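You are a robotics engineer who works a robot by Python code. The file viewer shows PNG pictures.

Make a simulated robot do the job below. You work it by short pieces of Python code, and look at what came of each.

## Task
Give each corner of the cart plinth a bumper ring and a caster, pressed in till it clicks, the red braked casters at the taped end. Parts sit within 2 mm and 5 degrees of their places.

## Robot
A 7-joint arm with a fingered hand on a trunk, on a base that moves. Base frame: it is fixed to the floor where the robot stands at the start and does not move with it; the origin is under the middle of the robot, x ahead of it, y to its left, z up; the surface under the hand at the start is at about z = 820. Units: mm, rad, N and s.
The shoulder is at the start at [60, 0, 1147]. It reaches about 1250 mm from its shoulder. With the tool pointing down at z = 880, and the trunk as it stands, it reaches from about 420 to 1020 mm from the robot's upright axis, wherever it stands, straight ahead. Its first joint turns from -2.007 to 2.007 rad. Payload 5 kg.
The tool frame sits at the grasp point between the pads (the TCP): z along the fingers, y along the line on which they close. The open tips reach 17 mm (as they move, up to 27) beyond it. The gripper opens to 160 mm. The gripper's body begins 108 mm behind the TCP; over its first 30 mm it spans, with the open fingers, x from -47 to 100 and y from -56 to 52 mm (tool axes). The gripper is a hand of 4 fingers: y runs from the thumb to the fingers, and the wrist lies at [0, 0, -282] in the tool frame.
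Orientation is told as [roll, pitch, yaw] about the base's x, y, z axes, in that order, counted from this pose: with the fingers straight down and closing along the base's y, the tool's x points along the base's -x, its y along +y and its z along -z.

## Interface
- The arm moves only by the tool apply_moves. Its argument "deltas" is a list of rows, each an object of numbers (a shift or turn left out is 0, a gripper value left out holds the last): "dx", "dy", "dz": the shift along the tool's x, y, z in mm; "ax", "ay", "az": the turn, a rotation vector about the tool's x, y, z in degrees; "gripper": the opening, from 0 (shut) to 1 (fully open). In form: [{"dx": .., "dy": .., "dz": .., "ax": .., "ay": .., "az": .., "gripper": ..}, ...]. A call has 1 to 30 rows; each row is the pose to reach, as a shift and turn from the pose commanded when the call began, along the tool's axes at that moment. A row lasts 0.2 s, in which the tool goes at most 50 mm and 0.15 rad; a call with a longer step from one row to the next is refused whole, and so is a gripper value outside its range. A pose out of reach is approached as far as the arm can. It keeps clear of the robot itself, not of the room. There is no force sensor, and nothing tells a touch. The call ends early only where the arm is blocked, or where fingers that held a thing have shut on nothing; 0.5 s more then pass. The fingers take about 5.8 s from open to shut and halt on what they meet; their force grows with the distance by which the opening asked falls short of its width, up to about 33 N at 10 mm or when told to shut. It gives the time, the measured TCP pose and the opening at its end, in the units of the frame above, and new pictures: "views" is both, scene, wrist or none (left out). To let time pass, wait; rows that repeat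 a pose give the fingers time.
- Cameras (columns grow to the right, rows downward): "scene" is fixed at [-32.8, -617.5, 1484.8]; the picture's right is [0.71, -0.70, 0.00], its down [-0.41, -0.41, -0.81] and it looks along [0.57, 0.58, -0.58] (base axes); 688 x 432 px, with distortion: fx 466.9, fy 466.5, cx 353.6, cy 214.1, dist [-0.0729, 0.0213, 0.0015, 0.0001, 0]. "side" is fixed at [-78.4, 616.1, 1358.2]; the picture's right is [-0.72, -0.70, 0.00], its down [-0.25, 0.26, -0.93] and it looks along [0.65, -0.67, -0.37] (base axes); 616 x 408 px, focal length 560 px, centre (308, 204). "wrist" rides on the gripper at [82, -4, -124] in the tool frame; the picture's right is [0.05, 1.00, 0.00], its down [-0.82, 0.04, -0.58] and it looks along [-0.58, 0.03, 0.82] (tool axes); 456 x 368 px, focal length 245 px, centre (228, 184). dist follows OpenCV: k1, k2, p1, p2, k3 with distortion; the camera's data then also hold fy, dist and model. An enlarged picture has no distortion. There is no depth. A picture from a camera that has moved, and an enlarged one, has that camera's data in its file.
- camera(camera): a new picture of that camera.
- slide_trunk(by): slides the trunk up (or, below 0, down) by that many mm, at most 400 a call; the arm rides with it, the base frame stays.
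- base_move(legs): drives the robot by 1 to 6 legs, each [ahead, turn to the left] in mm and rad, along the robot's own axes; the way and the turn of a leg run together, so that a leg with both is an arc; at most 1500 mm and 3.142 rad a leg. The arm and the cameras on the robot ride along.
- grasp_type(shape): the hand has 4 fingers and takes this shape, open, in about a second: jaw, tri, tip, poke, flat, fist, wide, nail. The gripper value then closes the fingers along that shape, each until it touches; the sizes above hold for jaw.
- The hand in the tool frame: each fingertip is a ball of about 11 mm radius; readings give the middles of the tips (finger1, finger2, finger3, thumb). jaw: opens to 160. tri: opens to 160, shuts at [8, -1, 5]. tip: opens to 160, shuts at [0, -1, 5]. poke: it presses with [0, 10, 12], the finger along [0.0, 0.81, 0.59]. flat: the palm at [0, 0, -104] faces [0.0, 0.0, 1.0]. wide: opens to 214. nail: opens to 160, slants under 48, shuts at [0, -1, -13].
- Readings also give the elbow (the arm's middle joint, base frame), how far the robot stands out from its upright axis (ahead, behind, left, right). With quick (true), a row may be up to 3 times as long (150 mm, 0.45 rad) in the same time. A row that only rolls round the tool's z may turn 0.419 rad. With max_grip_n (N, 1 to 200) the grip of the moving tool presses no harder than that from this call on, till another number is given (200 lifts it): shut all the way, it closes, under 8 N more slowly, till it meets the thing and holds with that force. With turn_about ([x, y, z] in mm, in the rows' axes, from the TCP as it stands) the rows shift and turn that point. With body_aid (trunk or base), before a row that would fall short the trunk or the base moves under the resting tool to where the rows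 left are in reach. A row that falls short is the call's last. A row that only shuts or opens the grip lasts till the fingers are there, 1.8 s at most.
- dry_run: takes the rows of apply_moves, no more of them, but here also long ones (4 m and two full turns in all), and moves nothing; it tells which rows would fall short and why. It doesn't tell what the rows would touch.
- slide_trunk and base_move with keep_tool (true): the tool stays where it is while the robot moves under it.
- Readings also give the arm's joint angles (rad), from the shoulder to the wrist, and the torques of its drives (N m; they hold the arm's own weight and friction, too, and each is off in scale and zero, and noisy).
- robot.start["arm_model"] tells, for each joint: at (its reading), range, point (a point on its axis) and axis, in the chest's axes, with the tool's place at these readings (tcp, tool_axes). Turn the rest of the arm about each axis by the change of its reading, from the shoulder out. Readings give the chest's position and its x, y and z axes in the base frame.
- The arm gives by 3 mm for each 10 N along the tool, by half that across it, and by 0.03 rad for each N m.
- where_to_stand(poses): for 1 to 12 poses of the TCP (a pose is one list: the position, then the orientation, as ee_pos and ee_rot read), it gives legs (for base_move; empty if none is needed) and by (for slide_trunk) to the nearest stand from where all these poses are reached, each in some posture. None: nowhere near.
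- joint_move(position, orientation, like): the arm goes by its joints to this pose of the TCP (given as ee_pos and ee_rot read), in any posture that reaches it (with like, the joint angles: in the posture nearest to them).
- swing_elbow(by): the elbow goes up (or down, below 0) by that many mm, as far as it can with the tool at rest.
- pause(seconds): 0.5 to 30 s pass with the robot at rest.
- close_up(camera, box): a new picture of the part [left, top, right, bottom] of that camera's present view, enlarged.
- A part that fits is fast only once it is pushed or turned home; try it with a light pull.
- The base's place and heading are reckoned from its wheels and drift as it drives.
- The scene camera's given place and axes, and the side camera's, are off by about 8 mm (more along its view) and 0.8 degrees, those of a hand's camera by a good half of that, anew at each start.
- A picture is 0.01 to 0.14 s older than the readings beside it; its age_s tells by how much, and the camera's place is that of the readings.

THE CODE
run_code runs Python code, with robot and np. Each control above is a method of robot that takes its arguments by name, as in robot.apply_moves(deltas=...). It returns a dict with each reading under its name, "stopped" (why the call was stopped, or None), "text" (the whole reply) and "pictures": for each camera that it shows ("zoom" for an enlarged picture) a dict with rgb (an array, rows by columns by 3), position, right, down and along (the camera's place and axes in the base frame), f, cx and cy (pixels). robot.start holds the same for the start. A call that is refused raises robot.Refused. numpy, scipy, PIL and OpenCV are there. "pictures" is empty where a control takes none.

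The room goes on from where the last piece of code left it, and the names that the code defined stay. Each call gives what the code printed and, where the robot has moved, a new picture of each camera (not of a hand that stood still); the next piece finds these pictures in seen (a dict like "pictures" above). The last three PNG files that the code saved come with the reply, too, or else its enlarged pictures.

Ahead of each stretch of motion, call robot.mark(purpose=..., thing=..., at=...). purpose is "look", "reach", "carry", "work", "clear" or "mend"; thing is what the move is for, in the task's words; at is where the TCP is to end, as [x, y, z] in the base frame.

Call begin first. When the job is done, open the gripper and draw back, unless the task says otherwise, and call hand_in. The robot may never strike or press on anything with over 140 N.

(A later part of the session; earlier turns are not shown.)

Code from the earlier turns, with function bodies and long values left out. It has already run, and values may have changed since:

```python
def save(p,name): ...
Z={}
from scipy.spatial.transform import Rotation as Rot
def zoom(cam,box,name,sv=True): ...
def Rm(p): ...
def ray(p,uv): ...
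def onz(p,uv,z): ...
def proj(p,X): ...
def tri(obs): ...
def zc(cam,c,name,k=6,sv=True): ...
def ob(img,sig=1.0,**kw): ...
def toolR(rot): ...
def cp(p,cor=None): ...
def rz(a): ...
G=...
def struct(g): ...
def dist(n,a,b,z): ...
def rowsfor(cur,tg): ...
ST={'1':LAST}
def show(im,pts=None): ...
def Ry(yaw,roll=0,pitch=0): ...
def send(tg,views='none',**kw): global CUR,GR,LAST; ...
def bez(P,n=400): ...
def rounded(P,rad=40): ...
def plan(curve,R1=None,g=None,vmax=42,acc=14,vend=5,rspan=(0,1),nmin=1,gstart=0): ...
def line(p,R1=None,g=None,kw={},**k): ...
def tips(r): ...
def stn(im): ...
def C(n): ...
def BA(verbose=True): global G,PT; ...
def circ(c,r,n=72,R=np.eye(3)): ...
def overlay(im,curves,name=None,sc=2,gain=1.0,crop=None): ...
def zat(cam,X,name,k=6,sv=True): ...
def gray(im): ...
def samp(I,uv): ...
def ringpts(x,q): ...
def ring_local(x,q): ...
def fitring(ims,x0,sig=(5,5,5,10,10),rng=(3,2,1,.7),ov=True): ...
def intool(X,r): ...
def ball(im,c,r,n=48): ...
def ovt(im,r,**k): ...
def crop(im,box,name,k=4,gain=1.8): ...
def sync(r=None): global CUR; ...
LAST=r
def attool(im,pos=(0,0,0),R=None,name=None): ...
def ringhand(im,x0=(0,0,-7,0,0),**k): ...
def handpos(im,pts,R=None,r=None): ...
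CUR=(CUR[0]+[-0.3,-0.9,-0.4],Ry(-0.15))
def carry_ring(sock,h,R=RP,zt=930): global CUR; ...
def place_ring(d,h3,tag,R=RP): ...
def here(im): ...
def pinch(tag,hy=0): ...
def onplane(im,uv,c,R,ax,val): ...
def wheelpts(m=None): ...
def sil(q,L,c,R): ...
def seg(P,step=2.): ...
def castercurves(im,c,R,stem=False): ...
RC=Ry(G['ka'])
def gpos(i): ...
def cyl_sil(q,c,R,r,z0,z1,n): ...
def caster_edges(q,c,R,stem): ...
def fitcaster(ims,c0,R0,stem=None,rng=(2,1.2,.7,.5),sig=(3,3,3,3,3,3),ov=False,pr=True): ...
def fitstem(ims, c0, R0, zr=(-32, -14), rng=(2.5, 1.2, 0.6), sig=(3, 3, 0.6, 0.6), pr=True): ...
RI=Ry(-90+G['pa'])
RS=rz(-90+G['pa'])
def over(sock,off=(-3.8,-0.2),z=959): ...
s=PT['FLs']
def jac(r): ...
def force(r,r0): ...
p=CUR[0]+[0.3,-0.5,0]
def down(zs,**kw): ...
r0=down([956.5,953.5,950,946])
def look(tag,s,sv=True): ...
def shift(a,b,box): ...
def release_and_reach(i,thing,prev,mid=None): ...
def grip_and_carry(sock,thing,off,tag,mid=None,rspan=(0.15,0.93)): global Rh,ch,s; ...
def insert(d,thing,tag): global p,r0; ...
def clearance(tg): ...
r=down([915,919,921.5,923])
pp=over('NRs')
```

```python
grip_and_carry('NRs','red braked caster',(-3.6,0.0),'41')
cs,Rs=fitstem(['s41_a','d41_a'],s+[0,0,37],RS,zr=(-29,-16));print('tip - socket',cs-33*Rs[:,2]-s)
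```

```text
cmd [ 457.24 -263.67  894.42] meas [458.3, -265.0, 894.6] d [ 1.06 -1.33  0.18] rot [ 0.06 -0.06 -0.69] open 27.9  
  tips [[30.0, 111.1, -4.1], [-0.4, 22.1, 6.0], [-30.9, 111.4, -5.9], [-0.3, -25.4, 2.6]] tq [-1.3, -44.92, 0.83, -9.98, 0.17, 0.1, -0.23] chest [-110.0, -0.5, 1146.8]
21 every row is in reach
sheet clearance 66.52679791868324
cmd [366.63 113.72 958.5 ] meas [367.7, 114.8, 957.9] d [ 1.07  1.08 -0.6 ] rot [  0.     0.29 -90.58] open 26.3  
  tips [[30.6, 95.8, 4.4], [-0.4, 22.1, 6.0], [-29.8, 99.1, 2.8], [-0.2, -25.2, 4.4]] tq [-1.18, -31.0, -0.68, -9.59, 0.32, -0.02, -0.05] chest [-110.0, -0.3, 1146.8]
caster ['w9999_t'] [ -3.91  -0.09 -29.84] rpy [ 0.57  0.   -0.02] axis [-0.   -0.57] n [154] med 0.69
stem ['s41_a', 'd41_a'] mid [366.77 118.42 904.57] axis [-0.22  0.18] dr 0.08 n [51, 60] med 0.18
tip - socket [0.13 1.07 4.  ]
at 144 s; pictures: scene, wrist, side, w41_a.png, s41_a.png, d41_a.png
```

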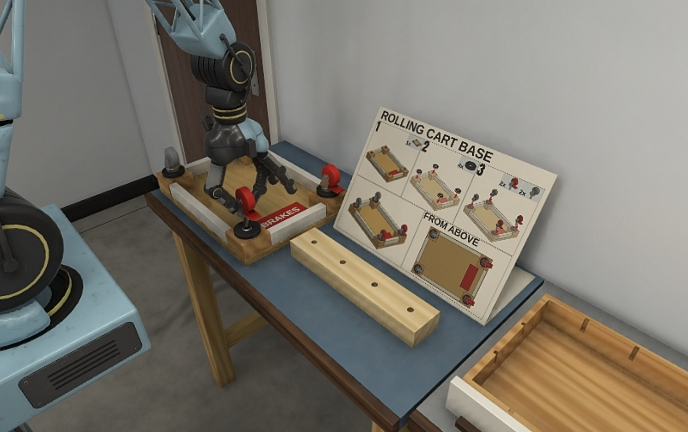

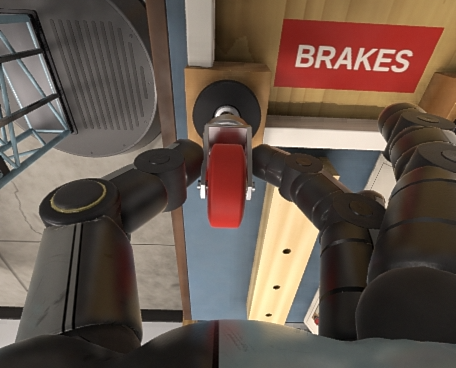

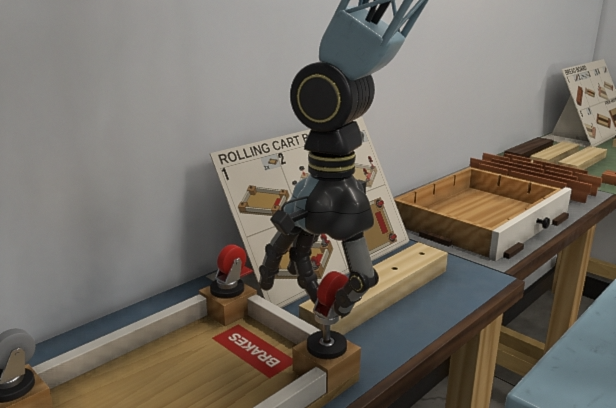

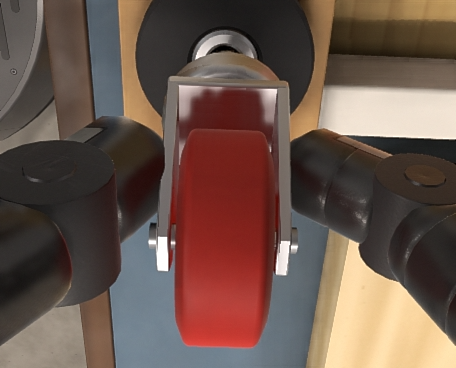

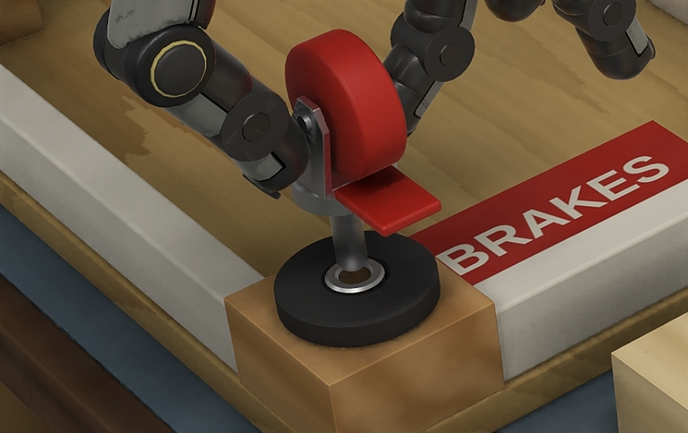

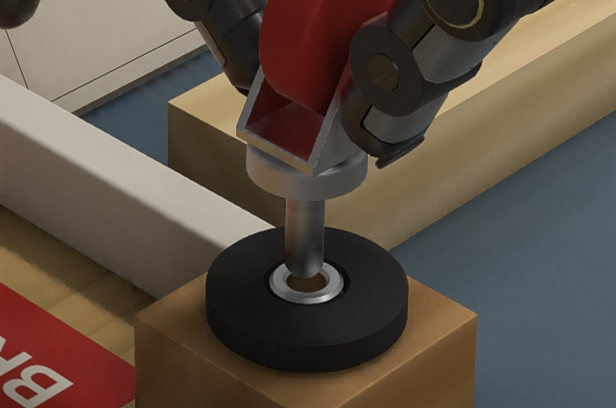

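```python
insert([-0.1,-1.05],'red braked caster','42')
fitcaster(['s42_a','d42_a'],s+[0,0,1],RS,sig=(.05,.05,5,.1,.1,3))
```

```text
cmd [366.53 112.67 945.5 ] meas [366.3, 113.4, 944.3] d [-0.23  0.73 -1.2 ] rot [  0.     0.29 -90.58] open 26.3  
  tips [[30.6, 95.8, 4.4], [-0.4, 22.1, 6.0], [-29.8, 99.1, 2.8], [-0.2, -25.2, 4.4]] tq [-1.84, -33.41, -0.64, -9.16, 0.12, -0.03, -0.02] chest [-109.8, -0.2, 1146.8]
cmd [366.53 112.67 911.5 ] meas [365.9, 115.2, 919.5] d [-0.63  2.53  8.  ] rot [ -0.06   0.   -90.58] open 27.1  
  tips [[30.0, 95.7, 4.3], [-0.2, 21.5, 5.3], [-29.8, 95.2, 3.5], [-0.4, -23.8, 3.2]] tq [0.39, -19.05, -3.37, -5.18, -0.48, -0.09, -0.05] chest [-113.0, 0.3, 1149.0]
F [-2.48  4.75 27.1 ]
caster ['w9999_t'] [ -3.55   0.93 -29.04] rpy [ 1.04 -0.03  0.34] axis [-0.03 -1.04] n [148] med 0.46
caster ['s42_a', 'd42_a'] [366.66 117.33 890.22] rpy [  0.3   -0.16 -91.92] axis [-0.3   0.17] n [100, 87] med 0.41
at 147 s; pictures: scene, wrist, side, w42_a.png, s42_a.png, d42_a.png
```

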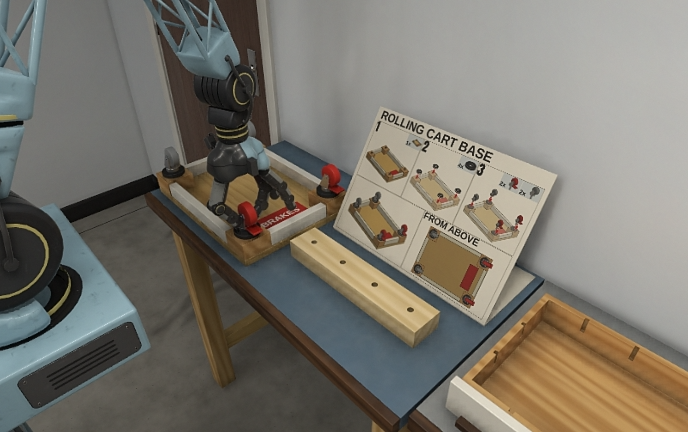

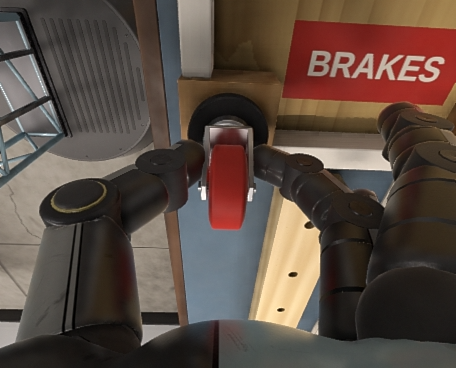

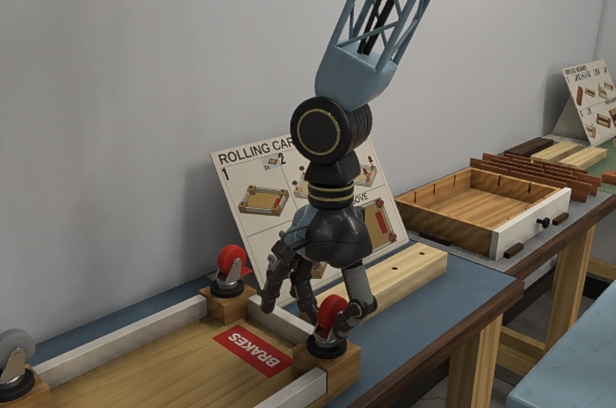

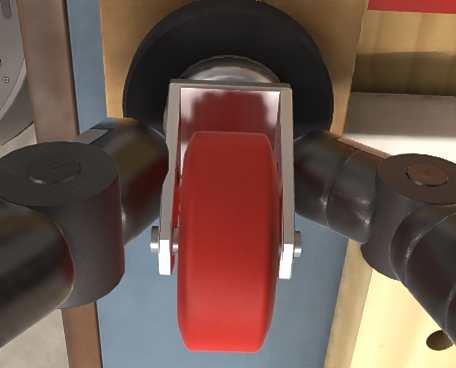

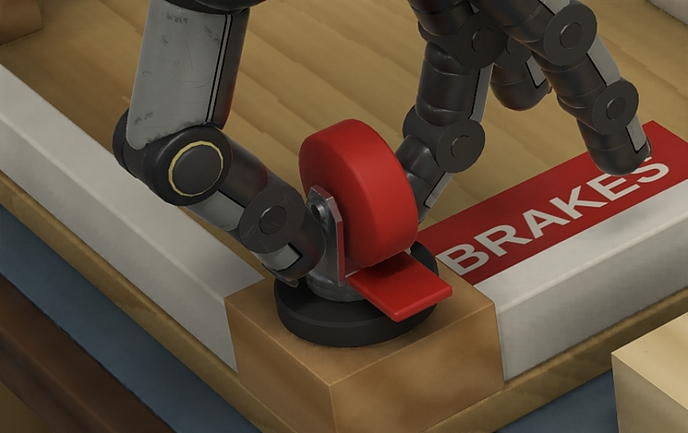

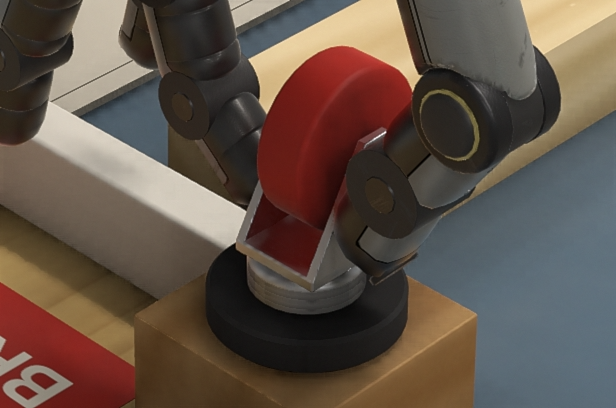

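```python
p=p+[0,0.8,0]
r=down([915,919,922,924]);print('F',force(r,r0))
look('43',s,sv=False);fitcaster(['s43_a','d43_a'],s+[0,0,1],RS,sig=(.05,.05,5,.1,.1,3));save(Z['d43_a'],'d43_a.png')
print('wheel',shift('d42_a','d43_a',(250,170,335,320)),'block',shift('s41_a','s43_a',(215,350,520,430)))
```

```text
cmd [366.53 113.47 924.  ] meas [366.3, 114.3, 922.8] d [-0.23  0.83 -1.2 ] rot [ -0.17  -0.11 -90.58] open 26.6  
  tips [[30.0, 95.7, 4.3], [1.1, 22.2, 7.1], [-29.9, 94.6, 4.9], [-0.4, -23.8, 3.2]] tq [-0.35, -36.44, -2.56, -9.44, -0.41, 0.4, -0.21] chest [-110.5, 0.1, 1146.9]
F [ 0.28  4.35 -6.42]
caster ['w9999_t'] [ -4.04   0.14 -29.03] rpy [ 0.4  -0.27 -0.3 ] axis [-0.27 -0.4 ] n [145] med 0.61
caster ['s43_a', 'd43_a'] [366.67 117.47 890.31] rpy [  0.31  -0.01 -92.06] axis [-0.31  0.02] n [97, 88] med 0.46
wheel (array([ 0.03, -0.06]), 0.998) block (array([0.26, 0.53]), 0.955)
at 148 s; pictures: scene, wrist, side, d43_a.png
```

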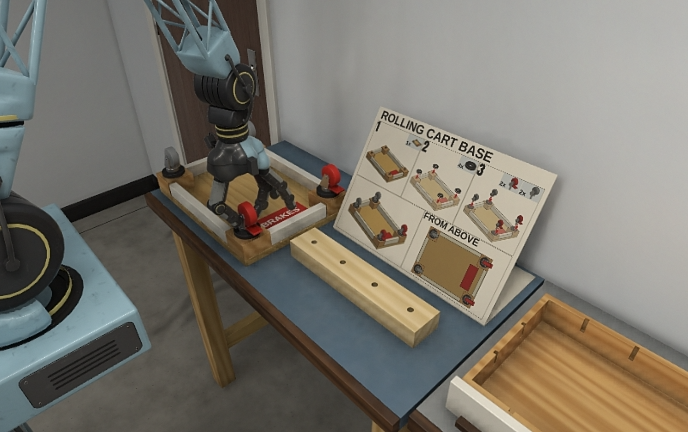

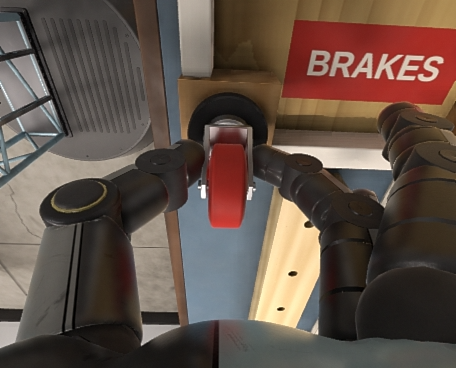

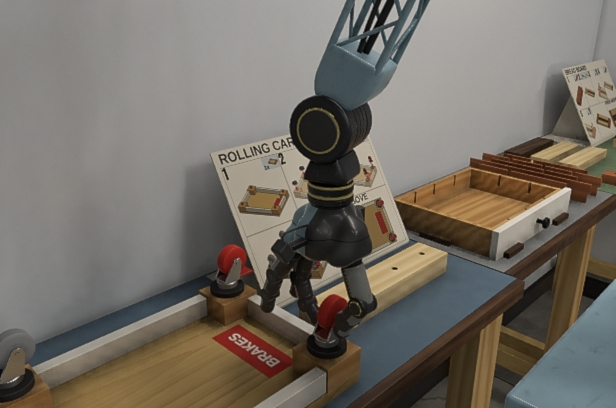

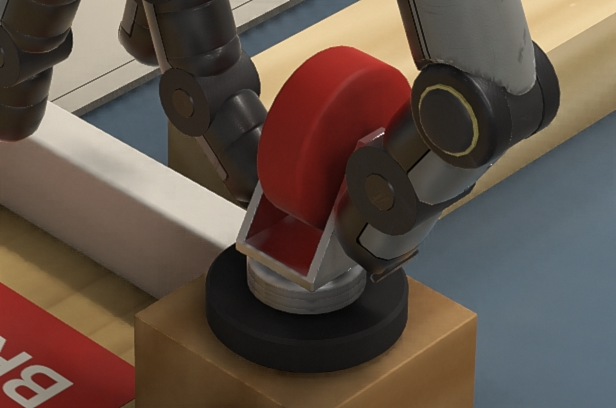

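```python
e=np.array([370,20,1150.])
robot.mark(purpose='clear',thing='red braked caster',at=e.tolist())
send([(CUR[0],CUR[1],47/160)])
send(plan(rounded([CUR[0],[CUR[0][0],CUR[0][1],1050],e],rad=60),g=1.0,vmax=20,acc=8,vend=4,nmin=18))
for n in['NR','FR','FL','NL']:
    s=PT[n+'s'];zat('scene',s+[0,0,25],'s44_'+n,sv=False);ims=['s44_'+n]
    if n!='NL':zat('side',s+[0,0,25],'d44_'+n,k=5,sv=False);ims.append('d44_'+n)
    c,R=fitcaster(ims,s,RS,pr=False,sig=(3,3,3,3,3,3) if n!='NL' else (.2,.2,3,.5,.5,3))
    print(n,'caster offset',c-s,'rot',np.degrees(Rot.from_matrix(R@RS.T).as_rotvec()))
    x=fitring(ims,[s[0],s[1],G['zb']+10.4,0,0],sig=(1,1,1,.3,.3) if n!='NL' else (.2,.2,1,.3,.3),rng=(1.5,1,.7),ov=False);print('   ring offset',x[:3]-[s[0],s[1],G['zb']+10.4])
print('NR before/after release',shift('d43_a','d44_NR',(250,170,325,320)))
zoom('scene',[140,110,365,275],'final_plinth');save(Z['d44_NR'],'d44_NR.png')
```

```text
cmd [366.53 113.47 924.  ] meas [367.5, 112.5, 925.6] d [ 0.97 -0.97  1.6 ] rot [ -0.23   0.   -90.58] open 48.9  
  tips [[30.1, 124.2, -13.9], [-0.3, 33.6, 6.4], [-29.4, 123.5, -14.0], [0.2, -36.1, 2.8]] tq [-1.33, -32.1, -0.53, -9.76, 0.16, -0.02, -0.04] chest [-110.8, -0.2, 1147.1]
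cmd [ 370.   20. 1150.] meas [370.8, 18.7, 1150.5] d [ 0.8 -1.3  0.5] rot [ -0.23   0.   -90.58] open 160.2  
  tips [[29.3, 124.1, -15.2], [0.3, 90.3, 5.7], [-29.8, 124.6, -15.8], [0.7, -92.6, 3.8]] tq [-1.26, -19.93, -1.26, -13.81, 0.1, 0.09, -0.02] chest [-111.0, -0.3, 1147.1]
NR caster offset [-0.21  1.27  0.58] rot [ 1.39 -0.2  -0.5 ]
ring ['s44_NR', 'd44_NR'] [366.5  117.16 888.94   0.5   -0.44] n [77, 80] med 0.39
   ring offset [-0.18 -0.15  0.55]
FR caster offset [0.31 0.71 0.59] rot [ 0.95 -0.26 -0.31]
ring ['s44_FR', 'd44_FR'] [596.83 114.79 888.77   0.22  -0.31] n [68, 79] med 0.34
   ring offset [0.55 0.42 0.37]
FL caster offset [-0.58  0.37  0.47] rot [ 0.53  0.93 -1.07]
ring ['s44_FL', 'd44_FL'] [600.38 464.9  888.84   0.3   -0.06] n [91, 51] med 0.36
   ring offset [-0.39  0.33  0.45]
NL caster offset [-0.74  0.03  2.  ] rot [ 2.95 -0.32 -0.99]
ring ['s44_NL'] [370.29 467.53 888.85   0.92  -0.16] n [94] med 0.07
   ring offset [-0.88  0.02  0.45]
NR before/after release (array([ 0.12, -0.35]), 0.971)
at 154 s; pictures: scene, wrist, side, final_plinth.png, d44_NR.png
```

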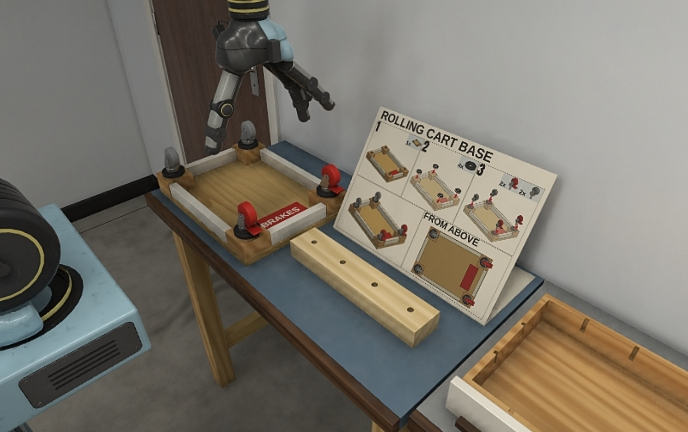

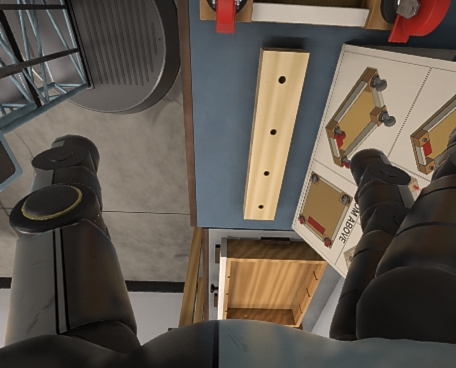

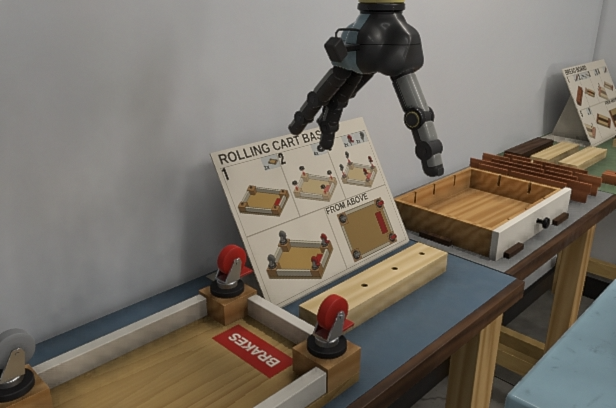

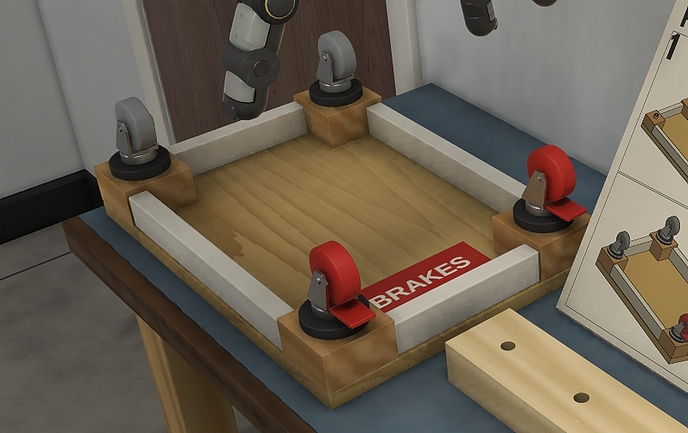

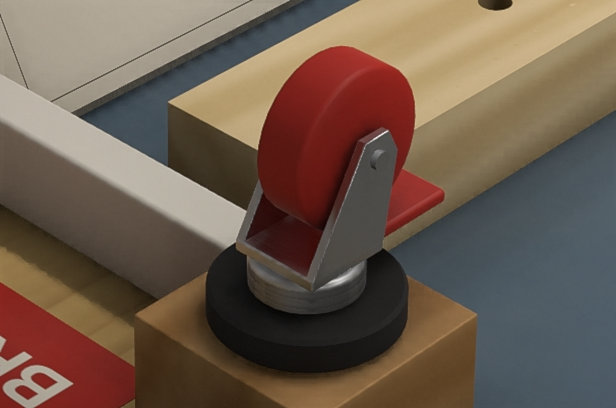

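```python
print('pressed vs now',shift('s38_a','s44_NL',(335,200,400,290)),'released vs now',shift('s40_a','s44_NL',(300,128,405,290)))
fitcaster(['s44_NL'],PT['NLs'],RS,sig=(.005,.005,5,.01,.01,3),ov=True)
p=seen['scene'];Z['Send']=dict(p,cam='scene')
print('sheet',shift('S0','Send',(430,150,560,330)),'rack end',shift('S0','Send',(385,322,445,350)))
```

```text
pressed vs now (array([-1.64,  0.5 ]), 0.827) released vs now (array([0.01, 0.15]), 0.983)
caster ['s44_NL'] [371.17 467.51 890.34] rpy [  0.    -0.   -92.44] axis [-0.  0.] n [79] med 0.32
sheet (array([ 0.02, -0.07]), 0.923) rack end (array([ 0.11, -0.04]), 0.995)
at 154 s; pictures: ov_s44_NL.png
```

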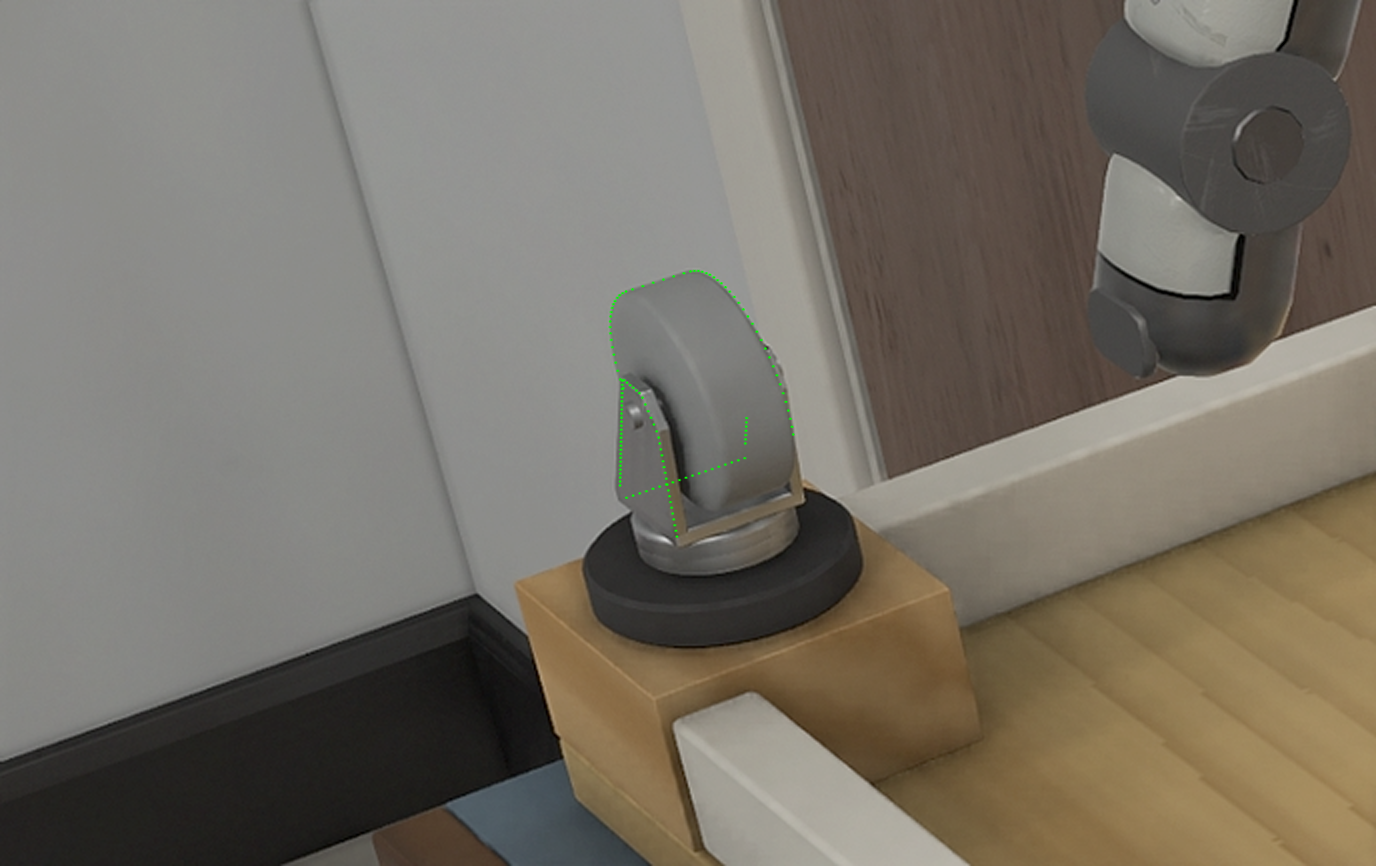

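Request:
hand_in()

```text
Handed in.
```

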